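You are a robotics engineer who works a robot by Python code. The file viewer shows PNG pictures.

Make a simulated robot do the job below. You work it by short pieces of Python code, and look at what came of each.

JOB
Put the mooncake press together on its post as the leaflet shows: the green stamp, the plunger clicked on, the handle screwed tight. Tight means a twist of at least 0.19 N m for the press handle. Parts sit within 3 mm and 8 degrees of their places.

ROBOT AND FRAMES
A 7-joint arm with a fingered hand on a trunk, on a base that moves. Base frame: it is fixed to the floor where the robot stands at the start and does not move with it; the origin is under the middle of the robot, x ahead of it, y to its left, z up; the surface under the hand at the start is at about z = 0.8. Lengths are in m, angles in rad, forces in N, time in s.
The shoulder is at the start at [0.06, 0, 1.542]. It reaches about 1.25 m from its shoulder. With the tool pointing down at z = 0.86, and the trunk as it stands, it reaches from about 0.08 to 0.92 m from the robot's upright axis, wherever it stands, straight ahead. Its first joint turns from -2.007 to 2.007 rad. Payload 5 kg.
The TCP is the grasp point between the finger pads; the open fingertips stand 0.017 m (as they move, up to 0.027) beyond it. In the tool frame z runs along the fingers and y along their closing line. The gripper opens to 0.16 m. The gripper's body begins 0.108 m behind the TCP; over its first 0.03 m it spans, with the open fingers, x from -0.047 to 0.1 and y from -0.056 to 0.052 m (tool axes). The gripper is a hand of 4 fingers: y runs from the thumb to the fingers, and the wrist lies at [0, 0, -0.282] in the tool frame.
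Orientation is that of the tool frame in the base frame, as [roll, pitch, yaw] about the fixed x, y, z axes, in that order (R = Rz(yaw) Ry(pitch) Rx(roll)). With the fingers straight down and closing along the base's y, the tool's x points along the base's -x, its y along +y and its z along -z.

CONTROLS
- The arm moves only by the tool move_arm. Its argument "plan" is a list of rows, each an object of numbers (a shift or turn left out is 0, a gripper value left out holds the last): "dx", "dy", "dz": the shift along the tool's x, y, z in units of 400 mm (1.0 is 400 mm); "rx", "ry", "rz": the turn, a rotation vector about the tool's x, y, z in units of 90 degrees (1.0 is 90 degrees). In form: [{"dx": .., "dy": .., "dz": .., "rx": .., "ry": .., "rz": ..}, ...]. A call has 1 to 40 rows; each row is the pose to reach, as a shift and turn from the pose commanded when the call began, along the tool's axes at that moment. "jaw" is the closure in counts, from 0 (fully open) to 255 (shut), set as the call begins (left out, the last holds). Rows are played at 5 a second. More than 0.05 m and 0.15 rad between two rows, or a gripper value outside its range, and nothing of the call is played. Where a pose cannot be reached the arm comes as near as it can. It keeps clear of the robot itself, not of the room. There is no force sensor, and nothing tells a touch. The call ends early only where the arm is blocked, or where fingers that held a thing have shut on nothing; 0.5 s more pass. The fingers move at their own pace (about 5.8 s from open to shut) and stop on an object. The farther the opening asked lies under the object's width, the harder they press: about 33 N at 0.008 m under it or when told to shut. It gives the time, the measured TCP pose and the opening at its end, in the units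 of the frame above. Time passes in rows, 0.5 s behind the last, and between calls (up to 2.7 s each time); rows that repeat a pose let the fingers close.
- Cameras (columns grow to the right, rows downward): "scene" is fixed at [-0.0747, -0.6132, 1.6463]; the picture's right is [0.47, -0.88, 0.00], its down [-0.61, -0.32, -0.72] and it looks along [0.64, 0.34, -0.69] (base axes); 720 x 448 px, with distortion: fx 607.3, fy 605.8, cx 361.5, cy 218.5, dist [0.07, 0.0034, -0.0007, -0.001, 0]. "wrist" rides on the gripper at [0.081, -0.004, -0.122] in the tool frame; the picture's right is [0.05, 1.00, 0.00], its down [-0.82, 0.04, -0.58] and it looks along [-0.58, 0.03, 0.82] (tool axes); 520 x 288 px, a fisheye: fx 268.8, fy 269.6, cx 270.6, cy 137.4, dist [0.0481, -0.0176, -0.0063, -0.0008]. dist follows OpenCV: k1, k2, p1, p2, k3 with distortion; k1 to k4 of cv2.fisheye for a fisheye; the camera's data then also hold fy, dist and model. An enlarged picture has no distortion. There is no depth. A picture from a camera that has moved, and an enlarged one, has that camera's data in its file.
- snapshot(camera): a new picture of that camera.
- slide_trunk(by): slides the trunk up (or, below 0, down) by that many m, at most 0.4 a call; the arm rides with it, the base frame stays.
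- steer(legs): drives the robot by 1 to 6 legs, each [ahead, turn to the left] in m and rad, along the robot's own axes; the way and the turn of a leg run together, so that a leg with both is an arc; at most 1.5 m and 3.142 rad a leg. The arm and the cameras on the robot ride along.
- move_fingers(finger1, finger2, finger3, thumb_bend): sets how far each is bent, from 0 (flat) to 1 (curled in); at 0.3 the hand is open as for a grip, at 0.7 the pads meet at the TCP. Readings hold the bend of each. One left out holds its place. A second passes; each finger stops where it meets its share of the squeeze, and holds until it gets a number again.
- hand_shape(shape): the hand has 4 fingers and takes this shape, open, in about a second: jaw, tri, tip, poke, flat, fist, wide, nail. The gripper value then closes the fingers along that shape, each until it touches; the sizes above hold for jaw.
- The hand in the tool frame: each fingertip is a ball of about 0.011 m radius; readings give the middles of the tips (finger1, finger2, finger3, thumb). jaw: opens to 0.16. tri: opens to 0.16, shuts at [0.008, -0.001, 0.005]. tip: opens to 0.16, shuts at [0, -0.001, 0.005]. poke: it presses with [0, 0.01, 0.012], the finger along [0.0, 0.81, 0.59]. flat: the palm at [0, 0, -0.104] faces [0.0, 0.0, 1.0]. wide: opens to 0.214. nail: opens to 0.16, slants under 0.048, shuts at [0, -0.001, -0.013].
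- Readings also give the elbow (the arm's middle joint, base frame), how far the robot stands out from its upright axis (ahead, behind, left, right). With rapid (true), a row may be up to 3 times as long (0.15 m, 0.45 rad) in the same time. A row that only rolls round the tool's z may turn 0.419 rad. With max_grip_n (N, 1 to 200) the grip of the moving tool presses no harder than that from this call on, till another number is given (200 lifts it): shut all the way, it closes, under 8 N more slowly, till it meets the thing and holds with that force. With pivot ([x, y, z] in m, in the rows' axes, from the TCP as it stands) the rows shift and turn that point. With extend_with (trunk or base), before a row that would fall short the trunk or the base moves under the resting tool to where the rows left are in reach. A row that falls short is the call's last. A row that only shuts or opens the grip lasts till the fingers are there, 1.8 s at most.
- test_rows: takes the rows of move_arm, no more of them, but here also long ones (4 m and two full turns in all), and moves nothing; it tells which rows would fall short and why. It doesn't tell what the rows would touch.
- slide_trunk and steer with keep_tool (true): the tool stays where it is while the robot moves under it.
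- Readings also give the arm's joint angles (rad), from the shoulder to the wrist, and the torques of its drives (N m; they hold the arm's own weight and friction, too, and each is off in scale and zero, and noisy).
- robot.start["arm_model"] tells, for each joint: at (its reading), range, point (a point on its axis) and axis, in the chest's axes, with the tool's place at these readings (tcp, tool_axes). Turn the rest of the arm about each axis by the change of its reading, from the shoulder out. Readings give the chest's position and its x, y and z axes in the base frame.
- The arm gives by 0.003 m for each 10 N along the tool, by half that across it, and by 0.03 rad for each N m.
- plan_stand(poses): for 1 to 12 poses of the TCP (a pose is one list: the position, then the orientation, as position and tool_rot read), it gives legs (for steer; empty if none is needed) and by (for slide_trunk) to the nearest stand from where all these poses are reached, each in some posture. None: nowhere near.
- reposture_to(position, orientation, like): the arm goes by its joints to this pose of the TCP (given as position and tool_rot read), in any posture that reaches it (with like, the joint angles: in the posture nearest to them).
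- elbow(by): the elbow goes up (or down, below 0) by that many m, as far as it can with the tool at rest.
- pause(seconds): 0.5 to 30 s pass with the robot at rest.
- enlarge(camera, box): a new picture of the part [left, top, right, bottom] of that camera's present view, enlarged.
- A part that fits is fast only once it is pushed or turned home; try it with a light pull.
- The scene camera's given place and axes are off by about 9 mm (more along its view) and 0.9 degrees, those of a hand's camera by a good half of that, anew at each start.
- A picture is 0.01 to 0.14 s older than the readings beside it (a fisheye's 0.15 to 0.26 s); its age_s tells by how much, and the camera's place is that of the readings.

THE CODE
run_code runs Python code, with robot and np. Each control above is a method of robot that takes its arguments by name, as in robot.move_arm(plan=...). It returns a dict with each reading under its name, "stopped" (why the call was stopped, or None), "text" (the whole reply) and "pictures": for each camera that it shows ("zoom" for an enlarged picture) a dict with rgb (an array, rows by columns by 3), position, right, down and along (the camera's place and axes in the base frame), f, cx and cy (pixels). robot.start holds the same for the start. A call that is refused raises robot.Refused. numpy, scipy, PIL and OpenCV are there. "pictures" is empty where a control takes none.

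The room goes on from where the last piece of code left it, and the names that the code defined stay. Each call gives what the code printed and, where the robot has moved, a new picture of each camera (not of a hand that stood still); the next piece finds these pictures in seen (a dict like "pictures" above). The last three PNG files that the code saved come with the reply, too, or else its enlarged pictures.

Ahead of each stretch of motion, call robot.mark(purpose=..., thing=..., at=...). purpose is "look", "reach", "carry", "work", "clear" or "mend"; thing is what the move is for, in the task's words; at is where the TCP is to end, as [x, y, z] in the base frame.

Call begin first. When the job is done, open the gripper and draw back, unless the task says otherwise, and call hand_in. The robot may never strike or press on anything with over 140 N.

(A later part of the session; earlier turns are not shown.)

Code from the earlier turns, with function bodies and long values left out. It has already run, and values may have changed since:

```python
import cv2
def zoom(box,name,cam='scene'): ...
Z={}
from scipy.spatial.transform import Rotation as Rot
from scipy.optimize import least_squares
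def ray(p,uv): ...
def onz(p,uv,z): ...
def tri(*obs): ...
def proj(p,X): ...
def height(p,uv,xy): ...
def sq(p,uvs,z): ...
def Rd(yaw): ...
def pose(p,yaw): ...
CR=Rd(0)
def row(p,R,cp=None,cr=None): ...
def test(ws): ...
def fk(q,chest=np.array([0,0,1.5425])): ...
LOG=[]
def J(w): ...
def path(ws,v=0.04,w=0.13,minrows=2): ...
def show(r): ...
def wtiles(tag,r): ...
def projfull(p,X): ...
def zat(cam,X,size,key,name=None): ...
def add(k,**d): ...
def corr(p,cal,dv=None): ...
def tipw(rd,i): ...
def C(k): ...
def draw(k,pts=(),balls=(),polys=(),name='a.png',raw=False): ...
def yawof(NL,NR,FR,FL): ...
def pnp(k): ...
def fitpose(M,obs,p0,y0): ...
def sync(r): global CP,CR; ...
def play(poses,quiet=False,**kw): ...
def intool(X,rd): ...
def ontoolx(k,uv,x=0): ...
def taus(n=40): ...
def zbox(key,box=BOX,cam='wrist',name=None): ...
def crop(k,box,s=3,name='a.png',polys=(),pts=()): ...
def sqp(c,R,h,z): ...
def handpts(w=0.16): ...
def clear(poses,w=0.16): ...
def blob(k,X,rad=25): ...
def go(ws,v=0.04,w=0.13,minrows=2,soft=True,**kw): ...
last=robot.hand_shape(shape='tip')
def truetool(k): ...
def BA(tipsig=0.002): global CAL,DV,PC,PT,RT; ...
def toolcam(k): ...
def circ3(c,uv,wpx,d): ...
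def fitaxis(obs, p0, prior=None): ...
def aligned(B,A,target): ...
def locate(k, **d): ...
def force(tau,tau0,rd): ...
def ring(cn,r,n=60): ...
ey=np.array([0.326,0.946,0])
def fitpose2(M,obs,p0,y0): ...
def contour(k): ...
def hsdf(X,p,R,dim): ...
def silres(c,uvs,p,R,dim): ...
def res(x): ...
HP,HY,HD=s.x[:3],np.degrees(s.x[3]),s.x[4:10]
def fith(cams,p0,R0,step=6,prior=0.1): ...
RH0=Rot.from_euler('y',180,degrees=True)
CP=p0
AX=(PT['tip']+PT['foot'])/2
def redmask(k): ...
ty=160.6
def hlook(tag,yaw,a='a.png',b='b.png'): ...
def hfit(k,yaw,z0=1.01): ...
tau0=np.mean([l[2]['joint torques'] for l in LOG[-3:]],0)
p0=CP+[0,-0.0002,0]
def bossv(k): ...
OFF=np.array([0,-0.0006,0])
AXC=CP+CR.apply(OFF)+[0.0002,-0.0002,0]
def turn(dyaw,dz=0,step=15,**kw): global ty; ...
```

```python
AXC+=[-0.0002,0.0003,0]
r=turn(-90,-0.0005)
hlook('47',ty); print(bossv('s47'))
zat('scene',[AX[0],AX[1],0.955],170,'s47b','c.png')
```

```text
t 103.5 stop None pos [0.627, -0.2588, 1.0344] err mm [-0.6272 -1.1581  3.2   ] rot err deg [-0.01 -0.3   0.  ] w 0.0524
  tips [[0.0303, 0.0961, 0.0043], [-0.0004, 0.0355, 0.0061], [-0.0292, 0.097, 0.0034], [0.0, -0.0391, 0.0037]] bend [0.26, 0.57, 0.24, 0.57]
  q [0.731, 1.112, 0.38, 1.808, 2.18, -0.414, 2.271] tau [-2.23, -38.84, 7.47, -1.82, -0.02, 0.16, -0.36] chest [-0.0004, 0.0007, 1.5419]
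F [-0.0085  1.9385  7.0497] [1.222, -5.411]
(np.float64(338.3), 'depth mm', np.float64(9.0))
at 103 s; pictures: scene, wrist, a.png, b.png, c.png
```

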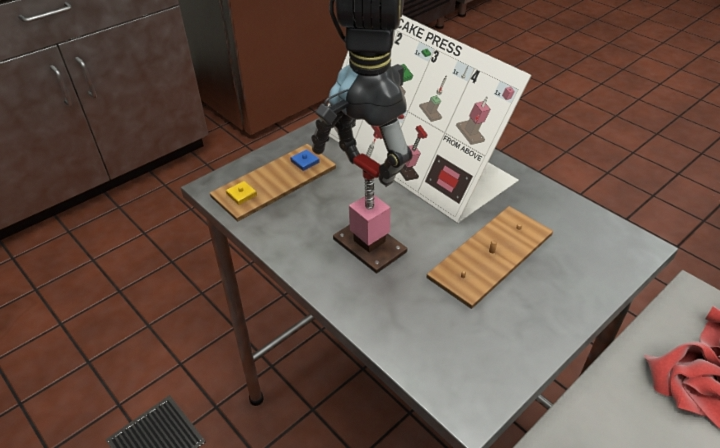

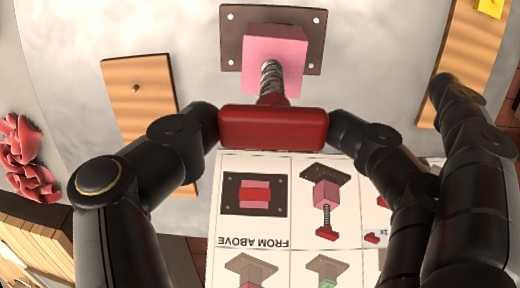

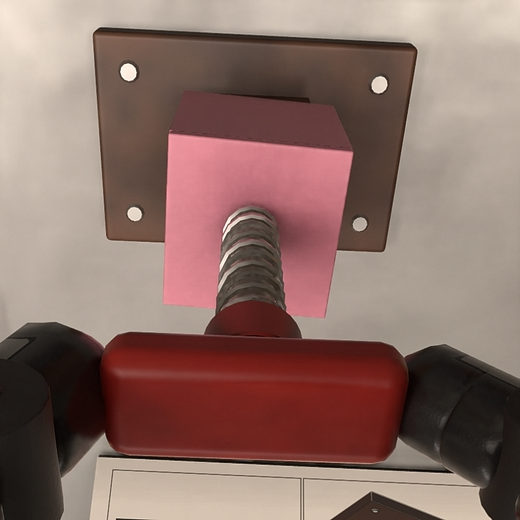

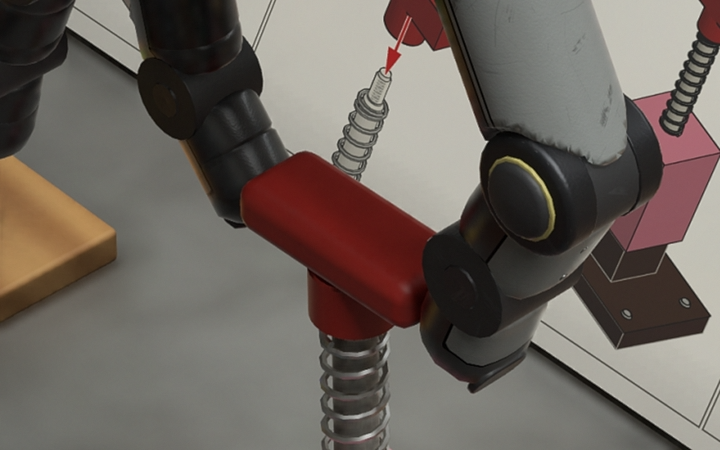

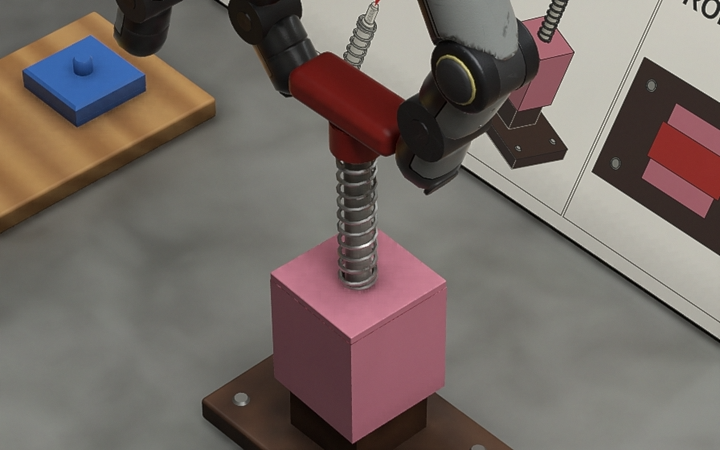

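```python
AXC+=[0.0003,-0.0005,0]
r=turn(-55,-0.0002,step=11)
hlook('48',ty); print(bossv('s48'))
```

```text
t 104.9 stop None pos [0.6286, -0.2604, 1.0335] err mm [ 0.2942 -1.8535  2.5   ] rot err deg [-0.07 -0.17 -0.  ] w 0.0524
  tips [[0.0303, 0.0961, 0.0043], [-0.0004, 0.0355, 0.0061], [-0.0292, 0.097, 0.0034], [0.0, -0.0391, 0.0037]] bend [0.26, 0.57, 0.24, 0.57]
  q [0.593, 1.077, 0.206, 1.801, 2.532, -0.323, 2.958] tau [0.24, -40.35, 3.3, -4.08, -0.09, 0.06, -0.47] chest [-0.0006, -0.0008, 1.5433]
F [0.1798 7.0579 4.8286] [0.175, -6.283]
Traceback (most recent call last):
  File "code84", line 4, in <module>
    hlook('48',ty); print(bossv('s48'))
                          ~~~~~^^^^^^^
  File "code81", line 8, in bossv
    m=cv2.morphologyEx(redmask(k),cv2.MORPH_OPEN,np.ones((3,3))); v=np.mean([np.nonzero(m[:400,u])[0].max() for u in range(350,368)]); return round(v,1),'depth mm',round(7.7+(v-334)/3.37,1)
                                                                             ~~~~~~~~~~~~~~~~~~~~~~~~~~~~^^
ValueError: zero-size array to reduction operation maximum which has no identity
at 105 s; pictures: scene, wrist, a.png, b.png
```

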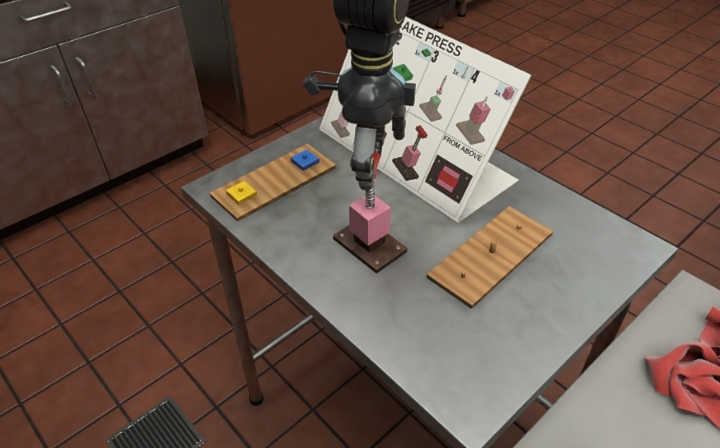

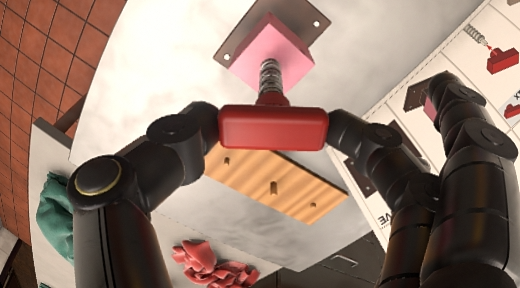

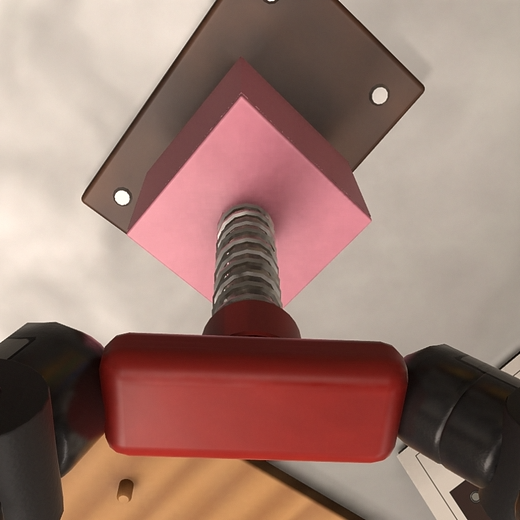

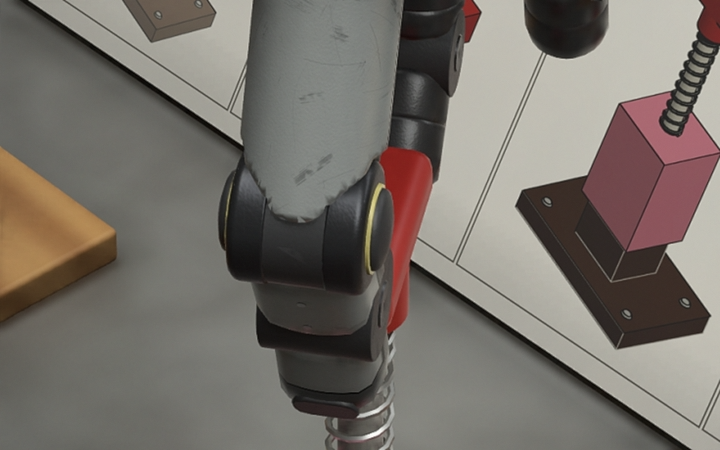

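```python
def bossv(k):
    m=cv2.morphologyEx(redmask(k),cv2.MORPH_OPEN,np.ones((3,3))); im=Z[k]['rgb'].astype(float)
    us=[u for u in range(335,385) if m[:400,u].any()]
    if len(us)<20: return None
    vs=np.array([np.nonzero(m[:400,u])[0].max() for u in us]); a=np.polyfit(us,vs,2); u0=-a[1]/2/a[0]; v=np.polyval(a,u0)
    return dict(u=round(u0,1),v=round(v,1),depth=round(7.7+(v-334.3)/3.37,2))
print([bossv(k) for k in('s44','s45','s46','s47')])
r=play([(CP,CR)],jaw=J(0.074),quiet=True); print(r['grip_width'])
if r['grip_width']<0.069: r=play([(CP,CR)],jaw=J(0.074),quiet=True); print(r['grip_width'])
assert r['grip_width']>0.068
r=turn(235,0.003,step=22)
hlook('49',ty); print(bossv('s49'))
zat('scene',[AX[0],AX[1],0.955],170,'s49b','c.png')
```

```text
[{'u': np.float64(358.4), 'v': np.float64(335.2), 'depth': np.float64(7.95)}, {'u': np.float64(357.6), 'v': np.float64(334.3), 'depth': np.float64(7.7)}, {'u': np.float64(360.8), 'v': np.float64(337.9), 'depth': np.float64(8.76)}, {'u': np.float64(350.7), 'v': np.float64(339.0), 'depth': np.float64(9.09)}]
0.0736
t 109.5 stop None pos [0.6274, -0.26, 1.0355] err mm [-0.1286 -0.7262  1.5   ] rot err deg [-0.32 -0.13  0.55] w 0.0739
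  tips [[0.0294, 0.1238, -0.0137], [-0.0006, 0.0487, 0.0064], [-0.03, 0.1233, -0.0131], [0.0, -0.0499, 0.0049]] bend [0.01, 0.51, 0.02, 0.52]
  q [1.033, 1.299, 0.784, 1.808, 1.71, -0.757, -0.637] tau [-1.97, -41.29, 14.23, -1.03, -0.2, 0.1, -0.45] chest [-0.0004, -0.0007, 1.5434]
F [ 0.1573 -0.0143 -1.4348] [4.363, -2.269]
{'u': np.float64(361.6), 'v': np.float64(336.7), 'depth': np.float64(8.4)}
at 110 s; pictures: scene, wrist, a.png, b.png, c.png
```

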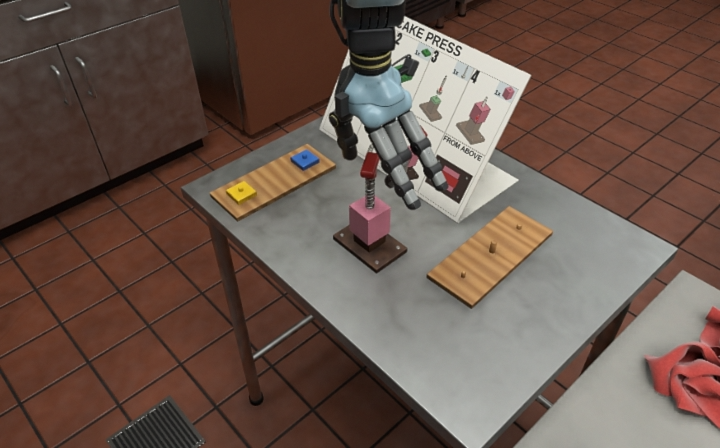

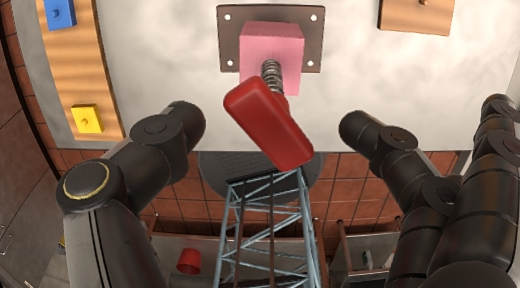

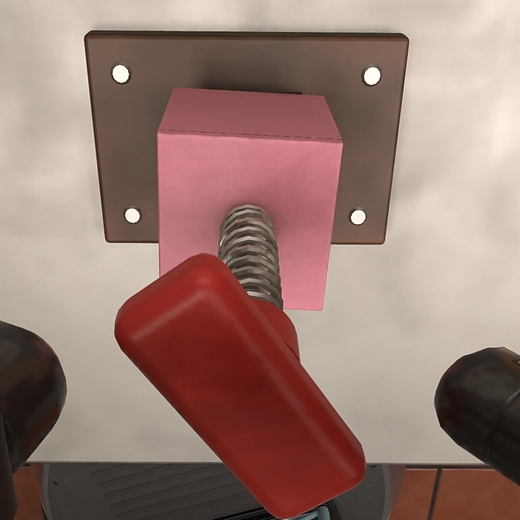

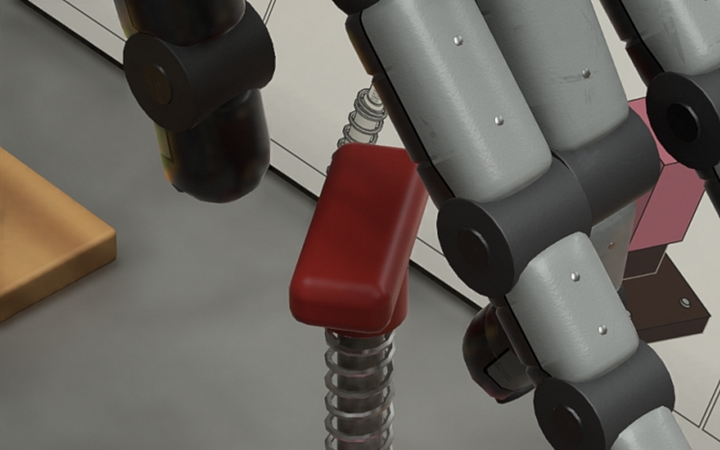

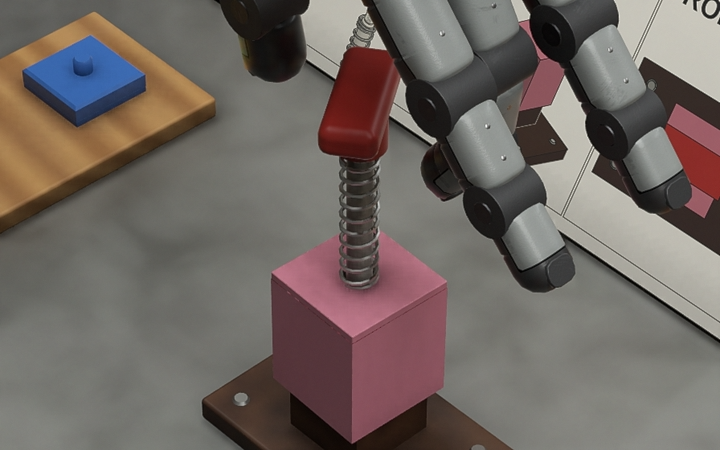

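```python
def autolocate(k):
    d={}
    for n in('sNR','sNL','sFR','sFL'):
        uv=proj(C(k),PT[n])
        if uv.min()<14 or uv.max()>505: continue
        im=Z[k]['rgb'].astype(float); u,v=np.round(uv).astype(int); s=im[v-14:v+15,u-14:u+15].min(2)
        m=s>0.5*(s.max()+np.median(s)); 
        if s.max()>170 and 90<m.sum()<330 and not(m[0].any() or m[-1].any() or m[:,0].any() or m[:,-1].any()):
            yy,xx=np.nonzero(m); d[n]=(xx.mean()+u-14,yy.mean()+v-14)
    if len(d)>=2: locate(k,**d)
    return len(d)
def hpose(tag,yaw,prior=0.1):
    autolocate('w'+tag)
    Hp,HR,e=fith({'w'+tag:C('w'+tag),'s'+tag:C('s'+tag)},PT['tip']-[0,0,0.009],Rot.from_euler('z',yaw,degrees=True),prior=prior)
    print(tag,'boss',((Hp-PT['tip'])*1000).round(2),'bar',((Hp+HR.apply([0,0,.022])-PT['tip'])*1000).round(2),'yaw',HR.as_euler('xyz',degrees=True)[2].round(1),'lean',np.degrees(HR.apply([0,0,1])[:2]).round(1),'e',round(e,2))
    return Hp,HR
for tag,y in(('44',160.6),('45',160.6),('46',70.6),('47',-19.4),('49',-74.4)): Hp,HR=hpose(tag,y)
crop('s26',(330,105,400,190),9,'a.png')
crop('w25',(205,370,305,505),6,'b.png',pts=[PT['tip']-[0,0,z]-0.004*ey for z in(0.002,0.004,0.006,0.008,0.010,0.012,0.014)])
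crop('s40',(320,95,400,200),8,'c.png',pts=[PT['tip']-[0,0,z] for z in(0,0.012,0.014,0.016)])
```

```text
dv [ 0.1  0.3 -0.3  0.2 -0.   0. ] res [-0.3 -0.  -0.1  0.2  0.  -0.2  0.3  0.1]
44 boss [-0.75 -0.85 -8.53] bar [-0.44 -0.75 13.46] yaw 161.6 lean [0.8 0.3] e 0.2
dv [-0.3  0.1 -0.9  0.1  0.1 -0.1] res [-0.4 -0.1 -0.   0.  -0.1 -0.1  0.5  0.1]
45 boss [-0.47 -0.9  -9.04] bar [-0.29 -0.98 12.96] yaw 161.0 lean [ 0.5 -0.2] e 0.13
46 boss [-0.88 -0.45 -7.91] bar [-0.77 -0.75 14.09] yaw 71.7 lean [ 0.3 -0.8] e 0.19
dv [-2.1  0.5 -1.2  0.1  0.8  0.2] res [ 0.2 -0.  -0.2 -0.4]
47 boss [-3.85  0.86 -8.93] bar [-2.71  0.38 13.03] yaw -19.2 lean [ 3.  -1.2] e 0.15
dv [-0.8 -0.7  0.3 -0.3  0.  -1.7] res [-3.  -0.4  2.9  0.5]
49 boss [-1.97 -0.29 -8.55] bar [-1.7  -0.3  13.45] yaw -71.4 lean [ 0.7 -0. ] e 0.19
at 110 s; pictures: a.png, b.png, c.png
```

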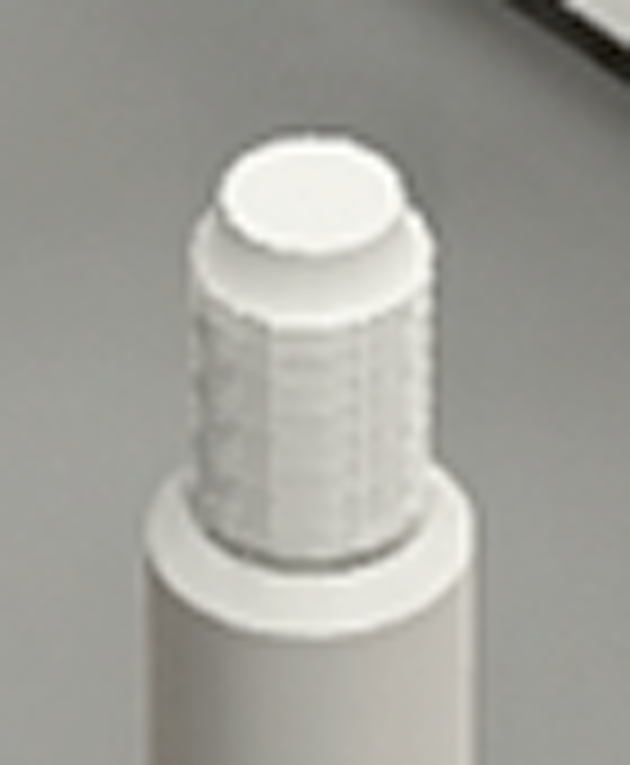

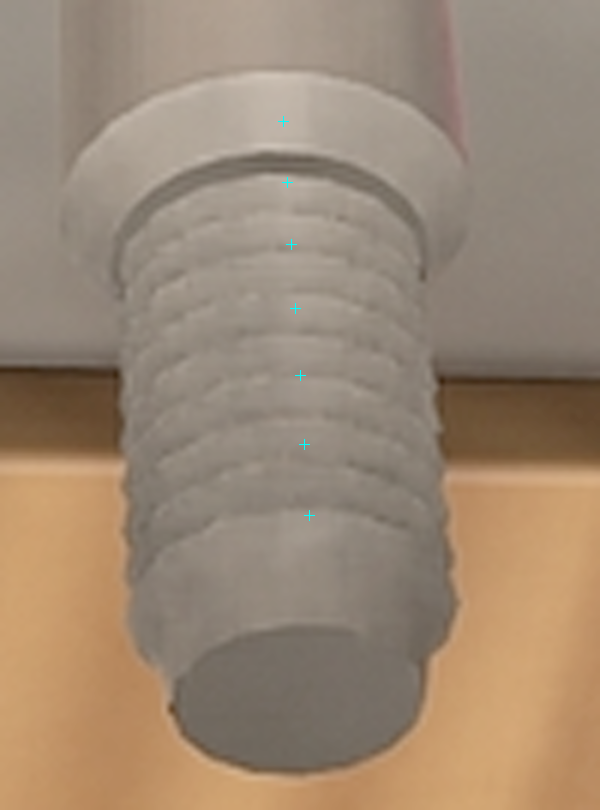

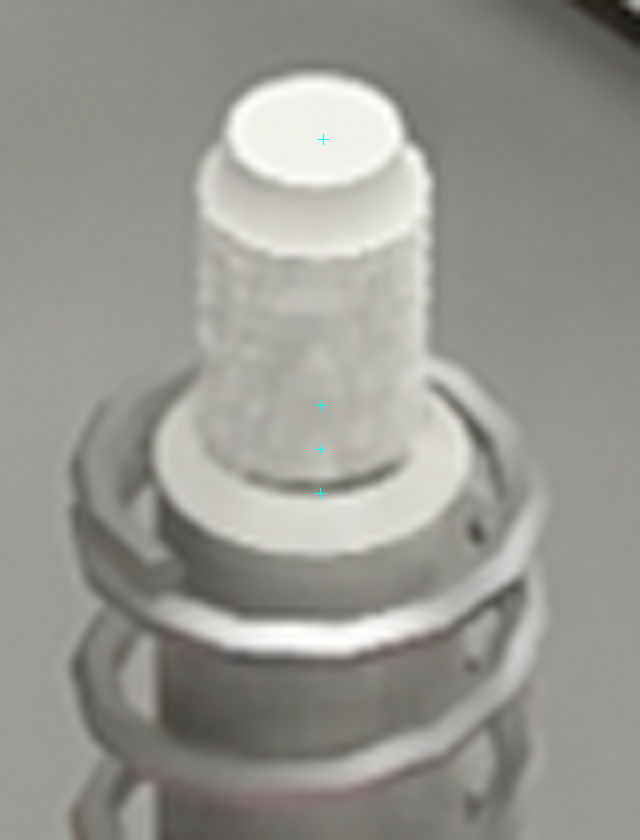

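```python
r=turn(126,0,step=21)
zbox('w50',[190,0,360,170],name='c.png')
hp,hR,e=fith({'w50':toolcam('w50')},np.array([0,0,0.026]),RH0,prior=0.1); print(hp,np.degrees((hR*RH0.inv()).as_rotvec()),e, hp+hR.apply([0,0,0.022]))
```

```text
t 111.4 stop None pos [0.6283, -0.2589, 1.0337] err mm [-0.0029 -0.3635 -0.3   ] rot err deg [-0.01 -0.16  0.49] w 0.0739
  tips [[0.0294, 0.1238, -0.0137], [-0.0006, 0.0487, 0.0064], [-0.03, 0.1233, -0.0131], [0.0, -0.0499, 0.0049]] bend [0.01, 0.51, 0.02, 0.52]
  q [1.096, 1.368, 0.878, 1.806, 1.635, -0.855, -2.826] tau [-1.19, -39.55, 14.06, -0.56, -0.2, 0.29, -0.43] chest [0.0008, 0.0004, 1.5421]
F [-0.259  -0.3151  0.7988] [6.283, -0.175]
[-0.0127  0.0009  0.0253] [  0.0065 -29.2332  -2.0616] 0.08403955825376022 [-0.002   0.0007  0.0061]
at 111 s; pictures: scene, wrist, c.png
```

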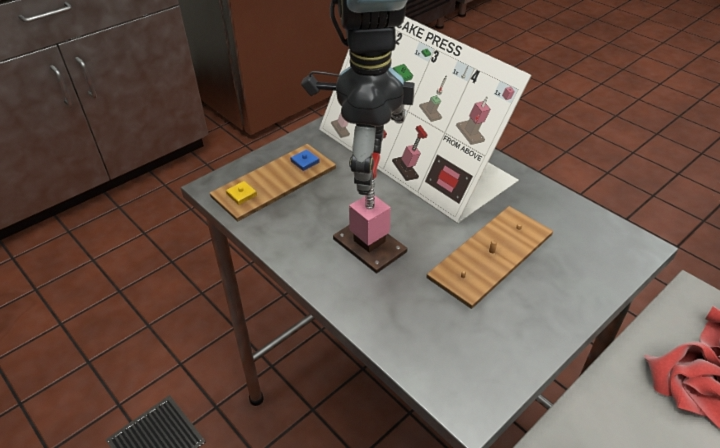

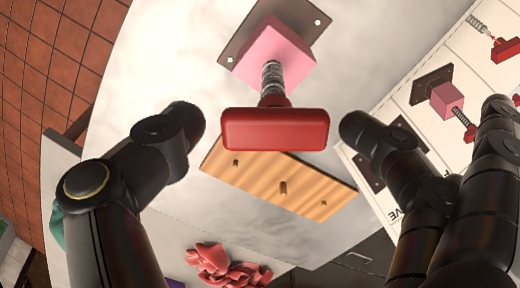

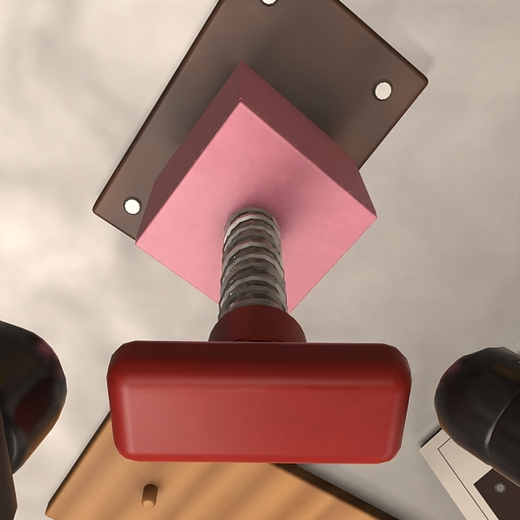

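```python
r=play([(CP+CR.apply([0,0.0005,0]),CR)],jaw=255,max_grip_n=9,quiet=True); print(r['grip_width'])
assert 0.048<r['grip_width']<0.058
r=turn(-126,1.0315-CP[2],step=18)
hlook('51',ty); print(bossv('s51'))
Hp,HR=hpose('51',ty)
zat('scene',[AX[0],AX[1],0.955],170,'s51b','c.png')
```

```text
0.0541
t 115.2 stop None pos [0.6273, -0.26, 1.033] err mm [-0.2286 -0.7262  1.5   ] rot err deg [ 0.14 -0.05 -0.08] w 0.0541
  tips [[0.0298, 0.0946, 0.0048], [-0.0005, 0.0363, 0.0056], [-0.0301, 0.0951, 0.0038], [0.0, -0.0387, 0.004]] bend [0.26, 0.57, 0.27, 0.56]
  q [1.051, 1.321, 0.81, 1.801, 1.696, -0.785, -0.63] tau [-1.0, -38.39, 11.51, -0.86, 0.19, 0.08, -0.34] chest [0.0009, 0.0009, 1.5419]
F [ 1.2189 -0.5996  3.7775] [4.363, -2.269]
{'u': np.float64(358.2), 'v': np.float64(340.2), 'depth': np.float64(9.45)}
dv [ 1.  -0.5 -0.9 -0.  -0.4  0.7] res [-0.1 -0.3  0.1  0.3 -0.3 -0.5  0.3  0.3]
51 boss [ -0.91  -1.23 -10.13] bar [-0.85 -1.11 11.87] yaw 160.5 lean [0.2 0.3] e 0.13
at 115 s; pictures: scene, wrist, a.png, b.png, c.png
```

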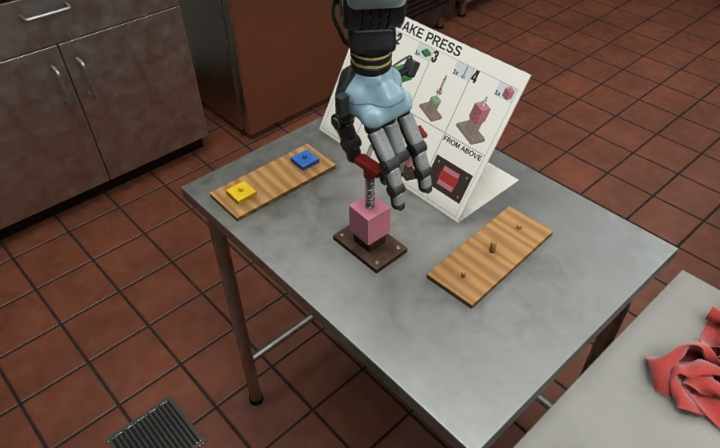

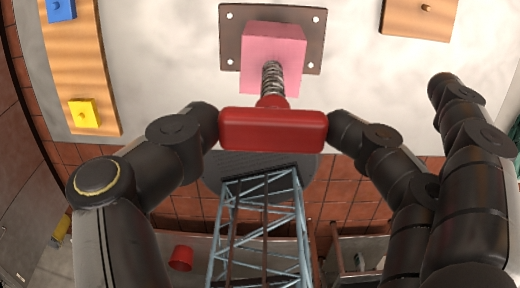

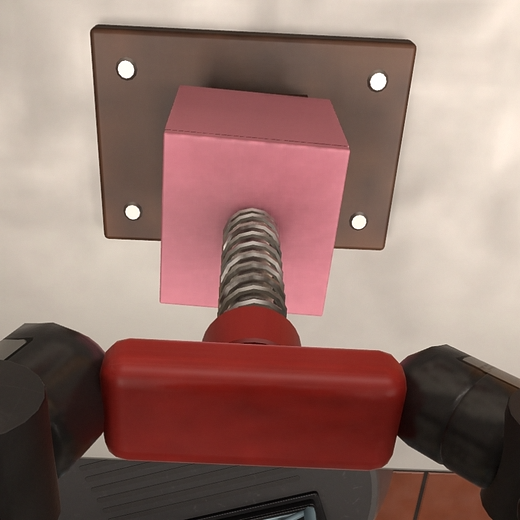

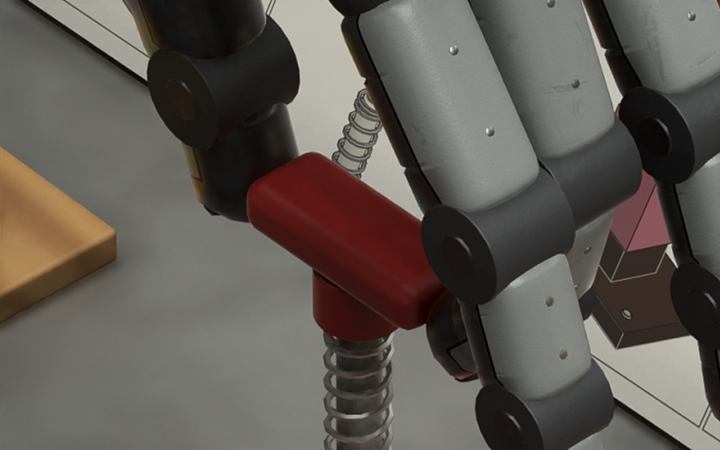

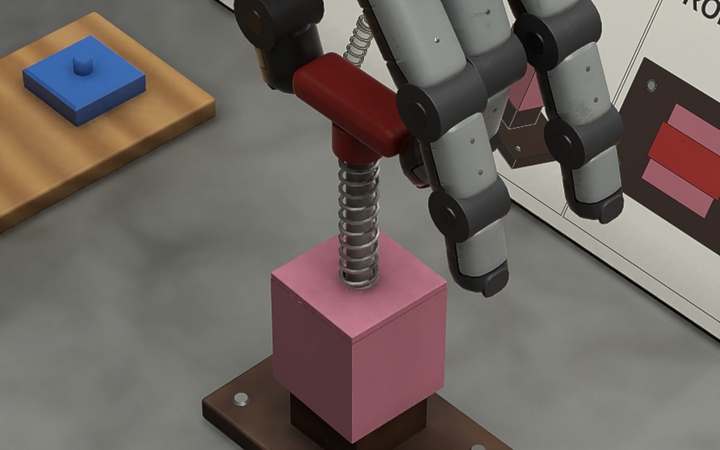

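```python
def hang(k):
    m=cv2.morphologyEx(redmask(k),cv2.MORPH_OPEN,np.ones((3,3))); n,lab=cv2.connectedComponents(m); m=lab==lab[410,250]
    if lab[410,250]==0:
        im=Z[k]['rgb'].astype(float); m=((im[...,0]>1.6*im[...,1])&(im[...,1]<1.25*im[...,2])&(im[...,0]>35)).astype(np.uint8); n,lab=cv2.connectedComponents(m); m=lab==lab[410,250]
    m[:315]=0
    us=np.r_[135:195,310:370]; a=np.polyfit(us,[np.nonzero(m[:,u])[0].min() for u in us],1)
    us=np.arange(145,360); b=np.polyfit(us,[np.nonzero(m[:,u])[0].max() for u in us],1)
    return np.degrees([a[0],b[0]]).round(2),round(np.polyval(a,250),1)
for k in('w43','w45','w46','w47','w48','w51'): print(k,hang(k))
print(np.mean([l[2]['joint torques'][6] for l in LOG[:50]]),np.std([l[2]['joint torques'][6] for l in LOG[:50]]))
TOT=360;NS=51
def seg(d,ref,**kw):
    global TOT,NS
    import io,contextlib
    with contextlib.redirect_stdout(io.StringIO()): r=turn(-d,-0.0013*d/360,step=15,**kw)
    TOT+=d;NS+=1;hlook(str(NS),ty); a=hang('w%d'%NS)
    print(NS,'tot',TOT,'yaw',round(ty,1),'tau7',r['joint torques'][6],'w',r['grip_width'],'ang',a,'zerr',round((r['position'][2]-CP[2])*1000,1),'tipx',r['fingertips'][1][0],r['fingertips'][3][0],bossv('s%d'%NS),r['stopped'])
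    return r['stopped'] is None and abs(a[0][0]-ref)<1.5 and abs(r['joint torques'][6]+0.38)<0.25
ref=hang('w51')[0][0]
for d in(60,60,60,55):
    if not seg(d,ref): break
```

```text
w43 (array([2.28, 1.83]), np.float64(336.4))
w45 (array([2.34, 1.98]), np.float64(337.0))
w46 (array([2.13, 1.83]), np.float64(337.8))
w47 (array([2.31, 2.13]), np.float64(337.9))
w48 (array([2.1, 1.7]), np.float64(338.6))
w51 (array([2.82, 2.37]), np.float64(345.0))
-0.3778 0.09128614352682449
52 tot 420 yaw 100.6 tau7 -0.55 w 0.0542 ang (array([2.84, 2.53]), np.float64(345.5)) zerr 2.2 tipx -0.0003 0.0 None None
53 tot 480 yaw 40.6 tau7 -0.38 w 0.0542 ang (array([2.82, 2.6 ]), np.float64(345.6)) zerr 2.5 tipx 0.0001 0.0 {'u': np.float64(356.4), 'v': np.float64(341.0), 'depth': np.float64(9.68)} None
54 tot 540 yaw -19.4 tau7 -0.39 w 0.0545 ang (array([2.78, 2.48]), np.float64(346.4)) zerr 1.8 tipx 0.0001 0.0 {'u': np.float64(359.1), 'v': np.float64(340.5), 'depth': np.float64(9.55)} None
55 tot 595 yaw -74.4 tau7 -0.33 w 0.0545 ang (array([2.85, 2.44]), np.float64(347.2)) zerr 1.7 tipx 0.0001 0.0002 None None
at 120 s; pictures: scene, wrist, a.png, b.png
```

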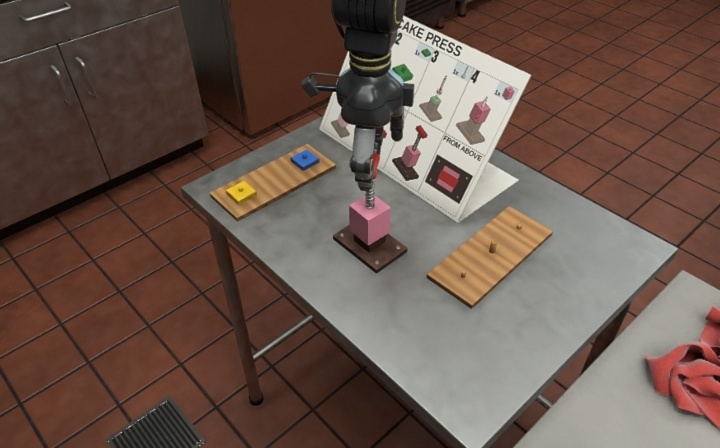

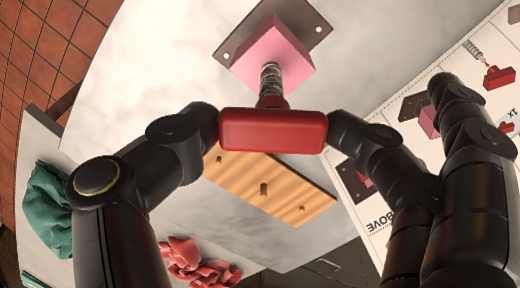

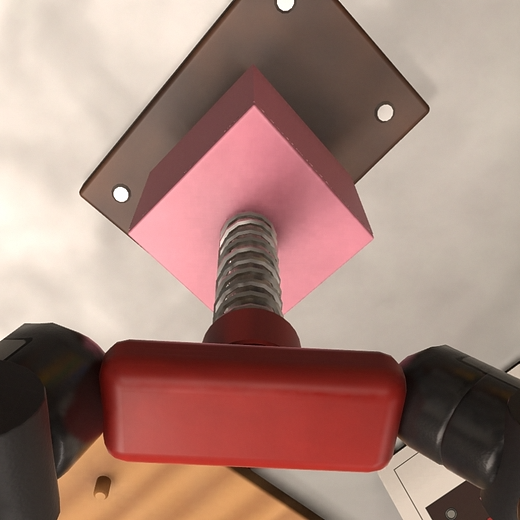

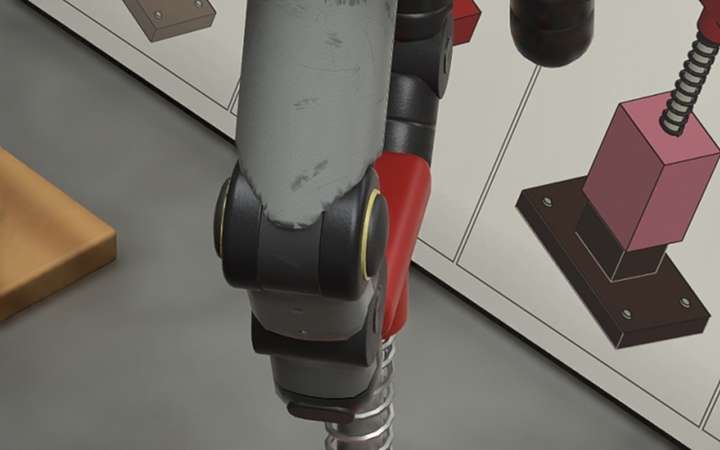

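```python
def regrip(back=360,up=0.0022):
    global NS
    r=play([(CP,CR)],jaw=J(0.074),quiet=True)
    if r['grip_width']<0.069: r=play([(CP,CR)],jaw=J(0.074),quiet=True)
    assert r['grip_width']>0.068
    r=turn(back,up,step=22.6); assert r['stopped'] is None
    zbox('wr',[190,0,360,170],name='c.png'); a=hang('wr'); print('free',a); assert abs(a[0][0]-2)<6 and abs(a[1]-341)<16
    r=play([(CP,CR)],jaw=255,max_grip_n=8,quiet=True); print(r['grip_width']); assert 0.048<r['grip_width']<0.058
    zbox('wr',[190,0,360,170]); a=hang('wr'); print('held',a); return a[0][0]
def seg(d,ref,dz=0,**kw):
    global TOT,NS
    import io,contextlib
    with contextlib.redirect_stdout(io.StringIO()): r=turn(-d,dz-0.00125*d/360,step=15,**kw)
    TOT+=d;NS+=1;hlook(str(NS),ty); a=hang('w%d'%NS)
    print(NS,'tot',TOT,'yaw',round(ty,1),'tau7',r['joint torques'][6],'w',r['grip_width'],'ang',a,'zerr',round((r['position'][2]-CP[2])*1000,1),'tipx',r['fingertips'][1][0],r['fingertips'][3][0],bossv('s%d'%NS),r['stopped'])
    return r['stopped'] is None and abs(a[0][0]-ref)<1.5 and abs(r['joint torques'][6]+0.38)<0.27
ref=regrip()
for i,d in enumerate((65,60,60,60,60,55)):
    if not seg(d,ref,dz=-0.0018*(i==0)): break
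```

```text
t 126.1 stop None pos [0.6275, -0.2585, 1.0341] err mm [-0.8058  0.0465  1.2486] rot err deg [ 0.04 -0.14  0.4 ] w 0.0744
  tips [[0.03, 0.125, -0.0144], [-0.0002, 0.0485, 0.0067], [-0.0294, 0.1248, -0.0149], [0.0, -0.0496, 0.0033]] bend [0.01, 0.52, 0.01, 0.51]
  q [1.101, 1.375, 0.888, 1.805, 1.628, -0.867, -2.808] tau [-2.02, -40.0, 15.22, -1.19, 0.08, 0.14, -0.36] chest [0.0005, -0.0003, 1.5406]
F [ 0.4602 -0.8925 -2.3356] [6.283, -0.175]
free (array([1.52, 1.2 ]), np.float64(341.7))
0.0532
held (array([3.04, 2.63]), np.float64(341.2))
56 tot 660 yaw 220.6 tau7 -0.4 w 0.0535 ang (array([2.75, 2.43]), np.float64(341.5)) zerr 0.9 tipx 0.0003 -0.0007 {'u': np.float64(360.5), 'v': np.float64(342.4), 'depth': np.float64(10.11)} None
57 tot 720 yaw 160.6 tau7 -0.48 w 0.0535 ang (array([2.63, 2.26]), np.float64(341.6)) zerr 0.9 tipx 0.0003 -0.0007 {'u': np.float64(359.2), 'v': np.float64(344.0), 'depth': np.float64(10.59)} None
58 tot 780 yaw 100.6 tau7 -0.28 w 0.0534 ang (array([2.48, 2.16]), np.float64(341.8)) zerr 0.9 tipx 0.0003 -0.0007 None None
59 tot 840 yaw 40.6 tau7 -0.42 w 0.0534 ang (array([2.58, 2.39]), np.float64(342.7)) zerr 1.7 tipx 0.0003 -0.0007 {'u': np.float64(356.8), 'v': np.float64(345.9), 'depth': np.float64(11.13)} None
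60 tot 900 yaw -19.4 tau7 -0.35 w 0.0535 ang (array([2.79, 2.48]), np.float64(343.1)) zerr 1.5 tipx 0.0003 -0.0007 {'u': np.float64(356.8), 'v': np.float64(346.1), 'depth': np.float64(11.21)} None
61 tot 955 yaw -74.4 tau7 -0.23 w 0.0539 ang (array([2.57, 2.12]), np.float64(343.8)) zerr 1.3 tipx 0.0003 -0.0007 None None
at 136 s; pictures: scene, wrist, c.png, a.png, b.png
```

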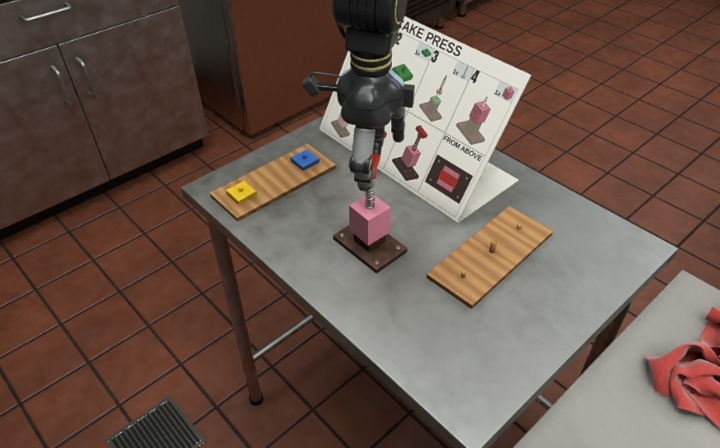

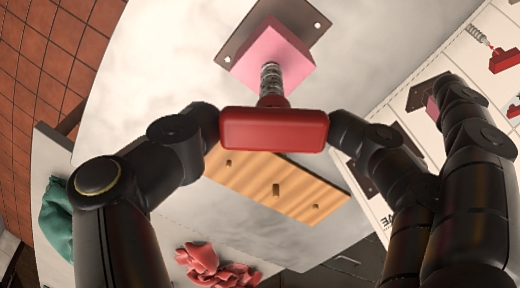

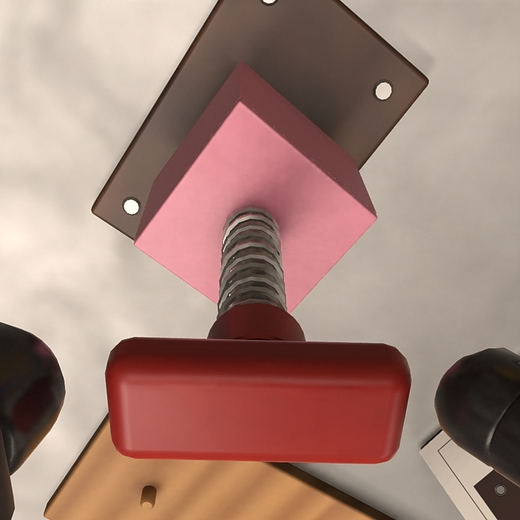

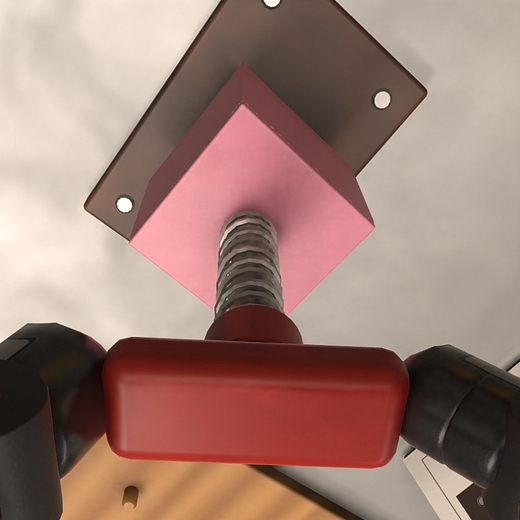

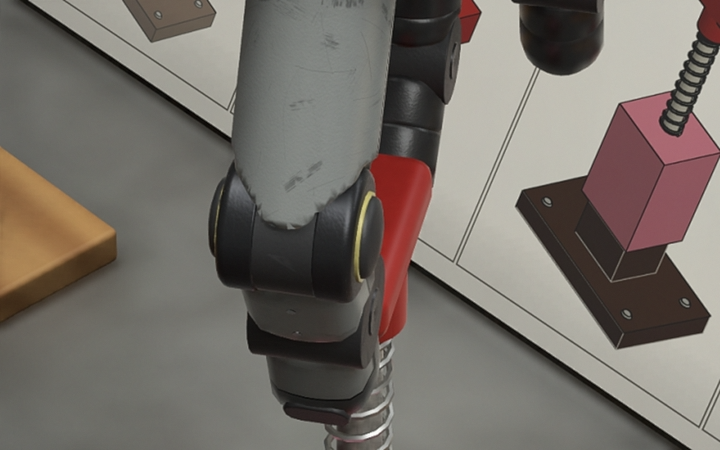

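```python
ref=regrip(up=0.0017)-0.3
for i,d in enumerate((40,40,45,45,45,45,45,55)):
    if not seg(d,ref,dz=-0.002*(i==0)): break
```

```text
t 141.7 stop None pos [0.6266, -0.2597, 1.0329] err mm [-1.7058 -1.1535  1.3986] rot err deg [-0.2  -0.33  0.51] w 0.0729
  tips [[0.0304, 0.1243, -0.0151], [-0.0005, 0.0474, 0.0058], [-0.0305, 0.1253, -0.0155], [-0.0007, -0.049, 0.0038]] bend [0.02, 0.52, 0.02, 0.52]
  q [1.105, 1.377, 0.888, 1.81, 1.616, -0.864, -2.801] tau [-0.86, -39.74, 14.98, -0.59, -0.05, 0.35, -0.5] chest [0.0005, 0.001, 1.5407]
F [-0.0479 -0.8042 -1.0474] [6.283, -0.175]
free (array([0.65, 0.35]), np.float64(346.4))
0.0531
held (array([3.  , 2.65]), np.float64(343.4))
62 tot 995 yaw 245.6 tau7 -0.5 w 0.0541 ang (array([2.67, 1.95]), np.float64(343.3)) zerr 0.7 tipx 0.0002 0.0006 {'u': np.float64(359.8), 'v': np.float64(346.3), 'depth': np.float64(11.25)} None
63 tot 1035 yaw 205.6 tau7 -0.21 w 0.0543 ang (array([2.63, 2.38]), np.float64(343.7)) zerr 0.7 tipx 0.0002 0.0006 {'u': np.float64(360.4), 'v': np.float64(348.1), 'depth': np.float64(11.8)} None
64 tot 1080 yaw 160.6 tau7 -0.26 w 0.0544 ang (array([-0.08, -0.37]), np.float64(339.9)) zerr 1.1 tipx 0.0002 -0.0003 {'u': np.float64(361.5), 'v': np.float64(347.3), 'depth': np.float64(11.57)} None
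at 147 s; pictures: scene, wrist, c.png, a.png, b.png
```

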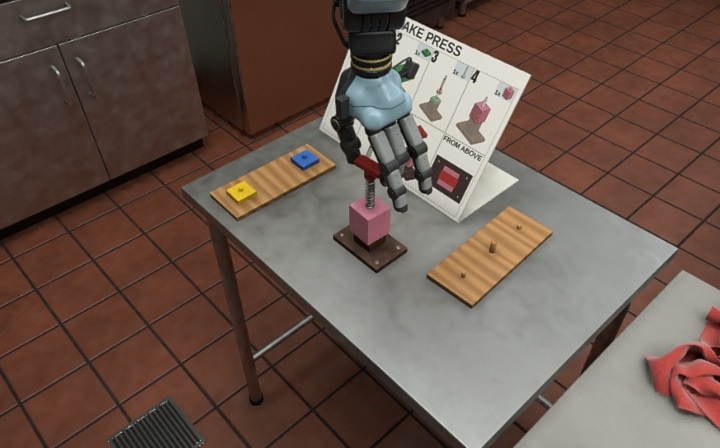

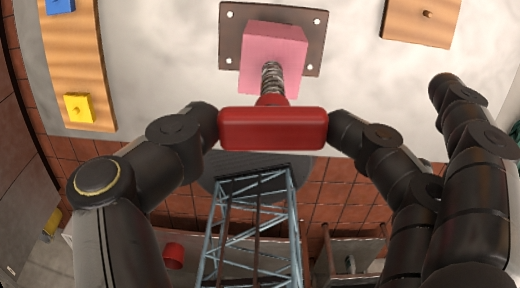

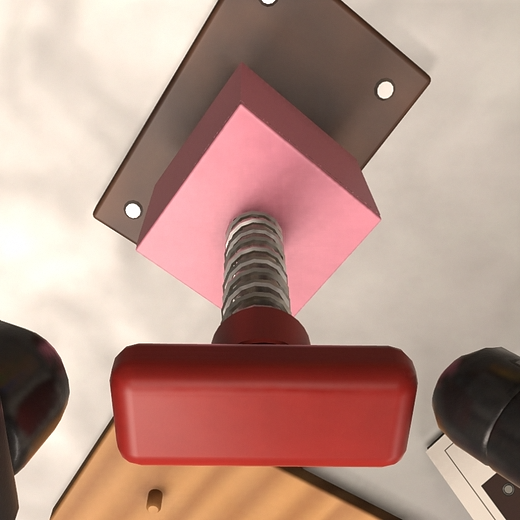

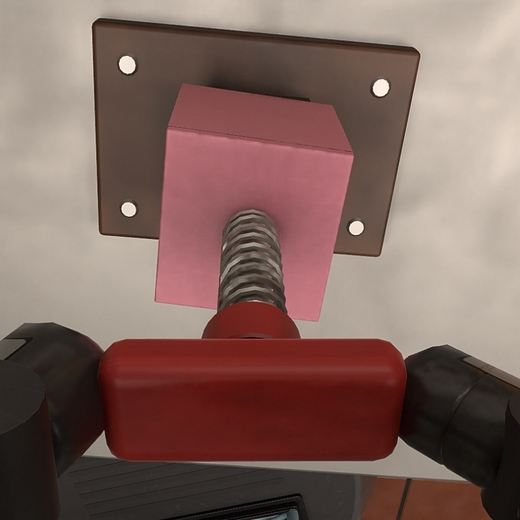

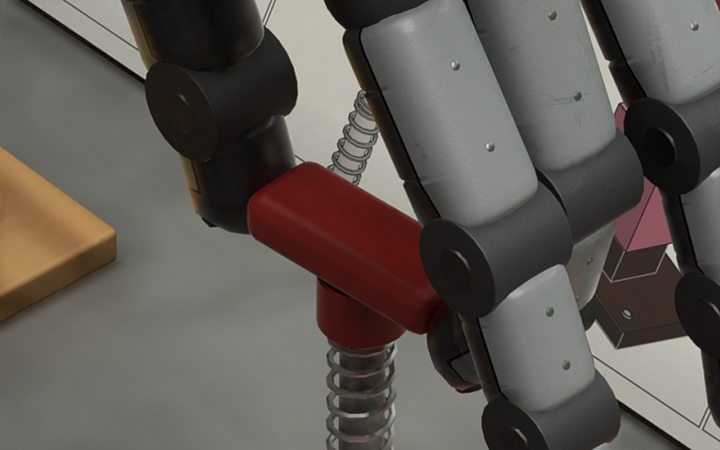

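```python
free7=[l[2]['joint torques'][6] for l in LOG[:-1]]; T7=np.mean(free7); print(T7,np.std(free7),len(free7))
def twist(n=5):
    global last
    A=[last['joint torques']]
    for _ in range(n): last=robot.pause(seconds=0.5); A.append(last['joint torques'])
    A=np.array(A); print('tau7',A[:,6],'twist',round(A[:,6].mean()-T7,3),'+-',round(0.09/np.sqrt(len(A)),3),'F',force(A.mean(0),tau0,last).round(1)); return A[:,6].mean()-T7
def state():
    global NS
    NS+=1; hlook(str(NS),ty); print('in hand',hang('w%d'%NS),bossv('s%d'%NS),'hand yaw',round(ty,1)); hpose(str(NS),ty+2)
    zat('scene',[AX[0],AX[1],0.955],170,'s%db'%NS,'c.png')
show(last)
r=play([(CP+[0,0,-0.0015],CR)],jaw=255,max_grip_n=18)
twist(3); state()
```

```text
-0.385125 0.09411420920881182 80
t 146.6 stop None pos [0.6273, -0.2601, 1.0302] err mm [-0.2286 -0.8262  1.1326] rot err deg [ 0.12 -0.1   0.44] w 0.0544
  tips [[0.0297, 0.096, 0.0042], [0.0002, 0.0361, 0.0064], [-0.0307, 0.0993, 0.0032], [-0.0003, -0.0405, 0.0039]] bend [0.26, 0.57, 0.23, 0.56]
  q [1.07, 1.347, 0.836, 1.799, 1.669, -0.812, -0.635] tau [-2.41, -40.19, 13.32, -2.84, -0.05, -0.23, -0.26] chest [0.0008, -0.001, 1.5427]
t 147.2 stop None pos [0.6269, -0.2595, 1.0316] err mm [-0.6286 -0.2262  4.0326] rot err deg [0.16 0.01 0.55] w 0.0535
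  tips [[0.0303, 0.0953, 0.0042], [0.0001, 0.0359, 0.0065], [-0.0305, 0.0963, 0.0033], [-0.0002, -0.0388, 0.0036]] bend [0.27, 0.57, 0.26, 0.56]
  q [1.068, 1.347, 0.836, 1.798, 1.667, -0.812, -0.639] tau [-0.51, -39.1, 11.74, -0.92, -0.26, -0.1, -0.15] chest [0.0006, -0.0007, 1.5428]
tau7 [-0.15  0.03 -0.05 -0.12] twist 0.313 +- 0.045 F [0.1 0.7 2.9]
in hand (array([-0.63, -0.74]), np.float64(339.0)) {'u': np.float64(361.9), 'v': np.float64(346.6), 'depth': np.float64(11.35)} hand yaw 160.6
dv [ 0.3 -0.8 -0.3 -0.2 -0.1  0.2] res [-0.1 -0.1 -0.1  0.2  0.  -0.3  0.3  0.1]
65 boss [  0.29  -1.56 -13.02] bar [ 0.61 -1.67  8.97] yaw 164.9 lean [ 0.8 -0.3] e 0.15
at 149 s; pictures: scene, wrist, a.png, b.png, c.png
```

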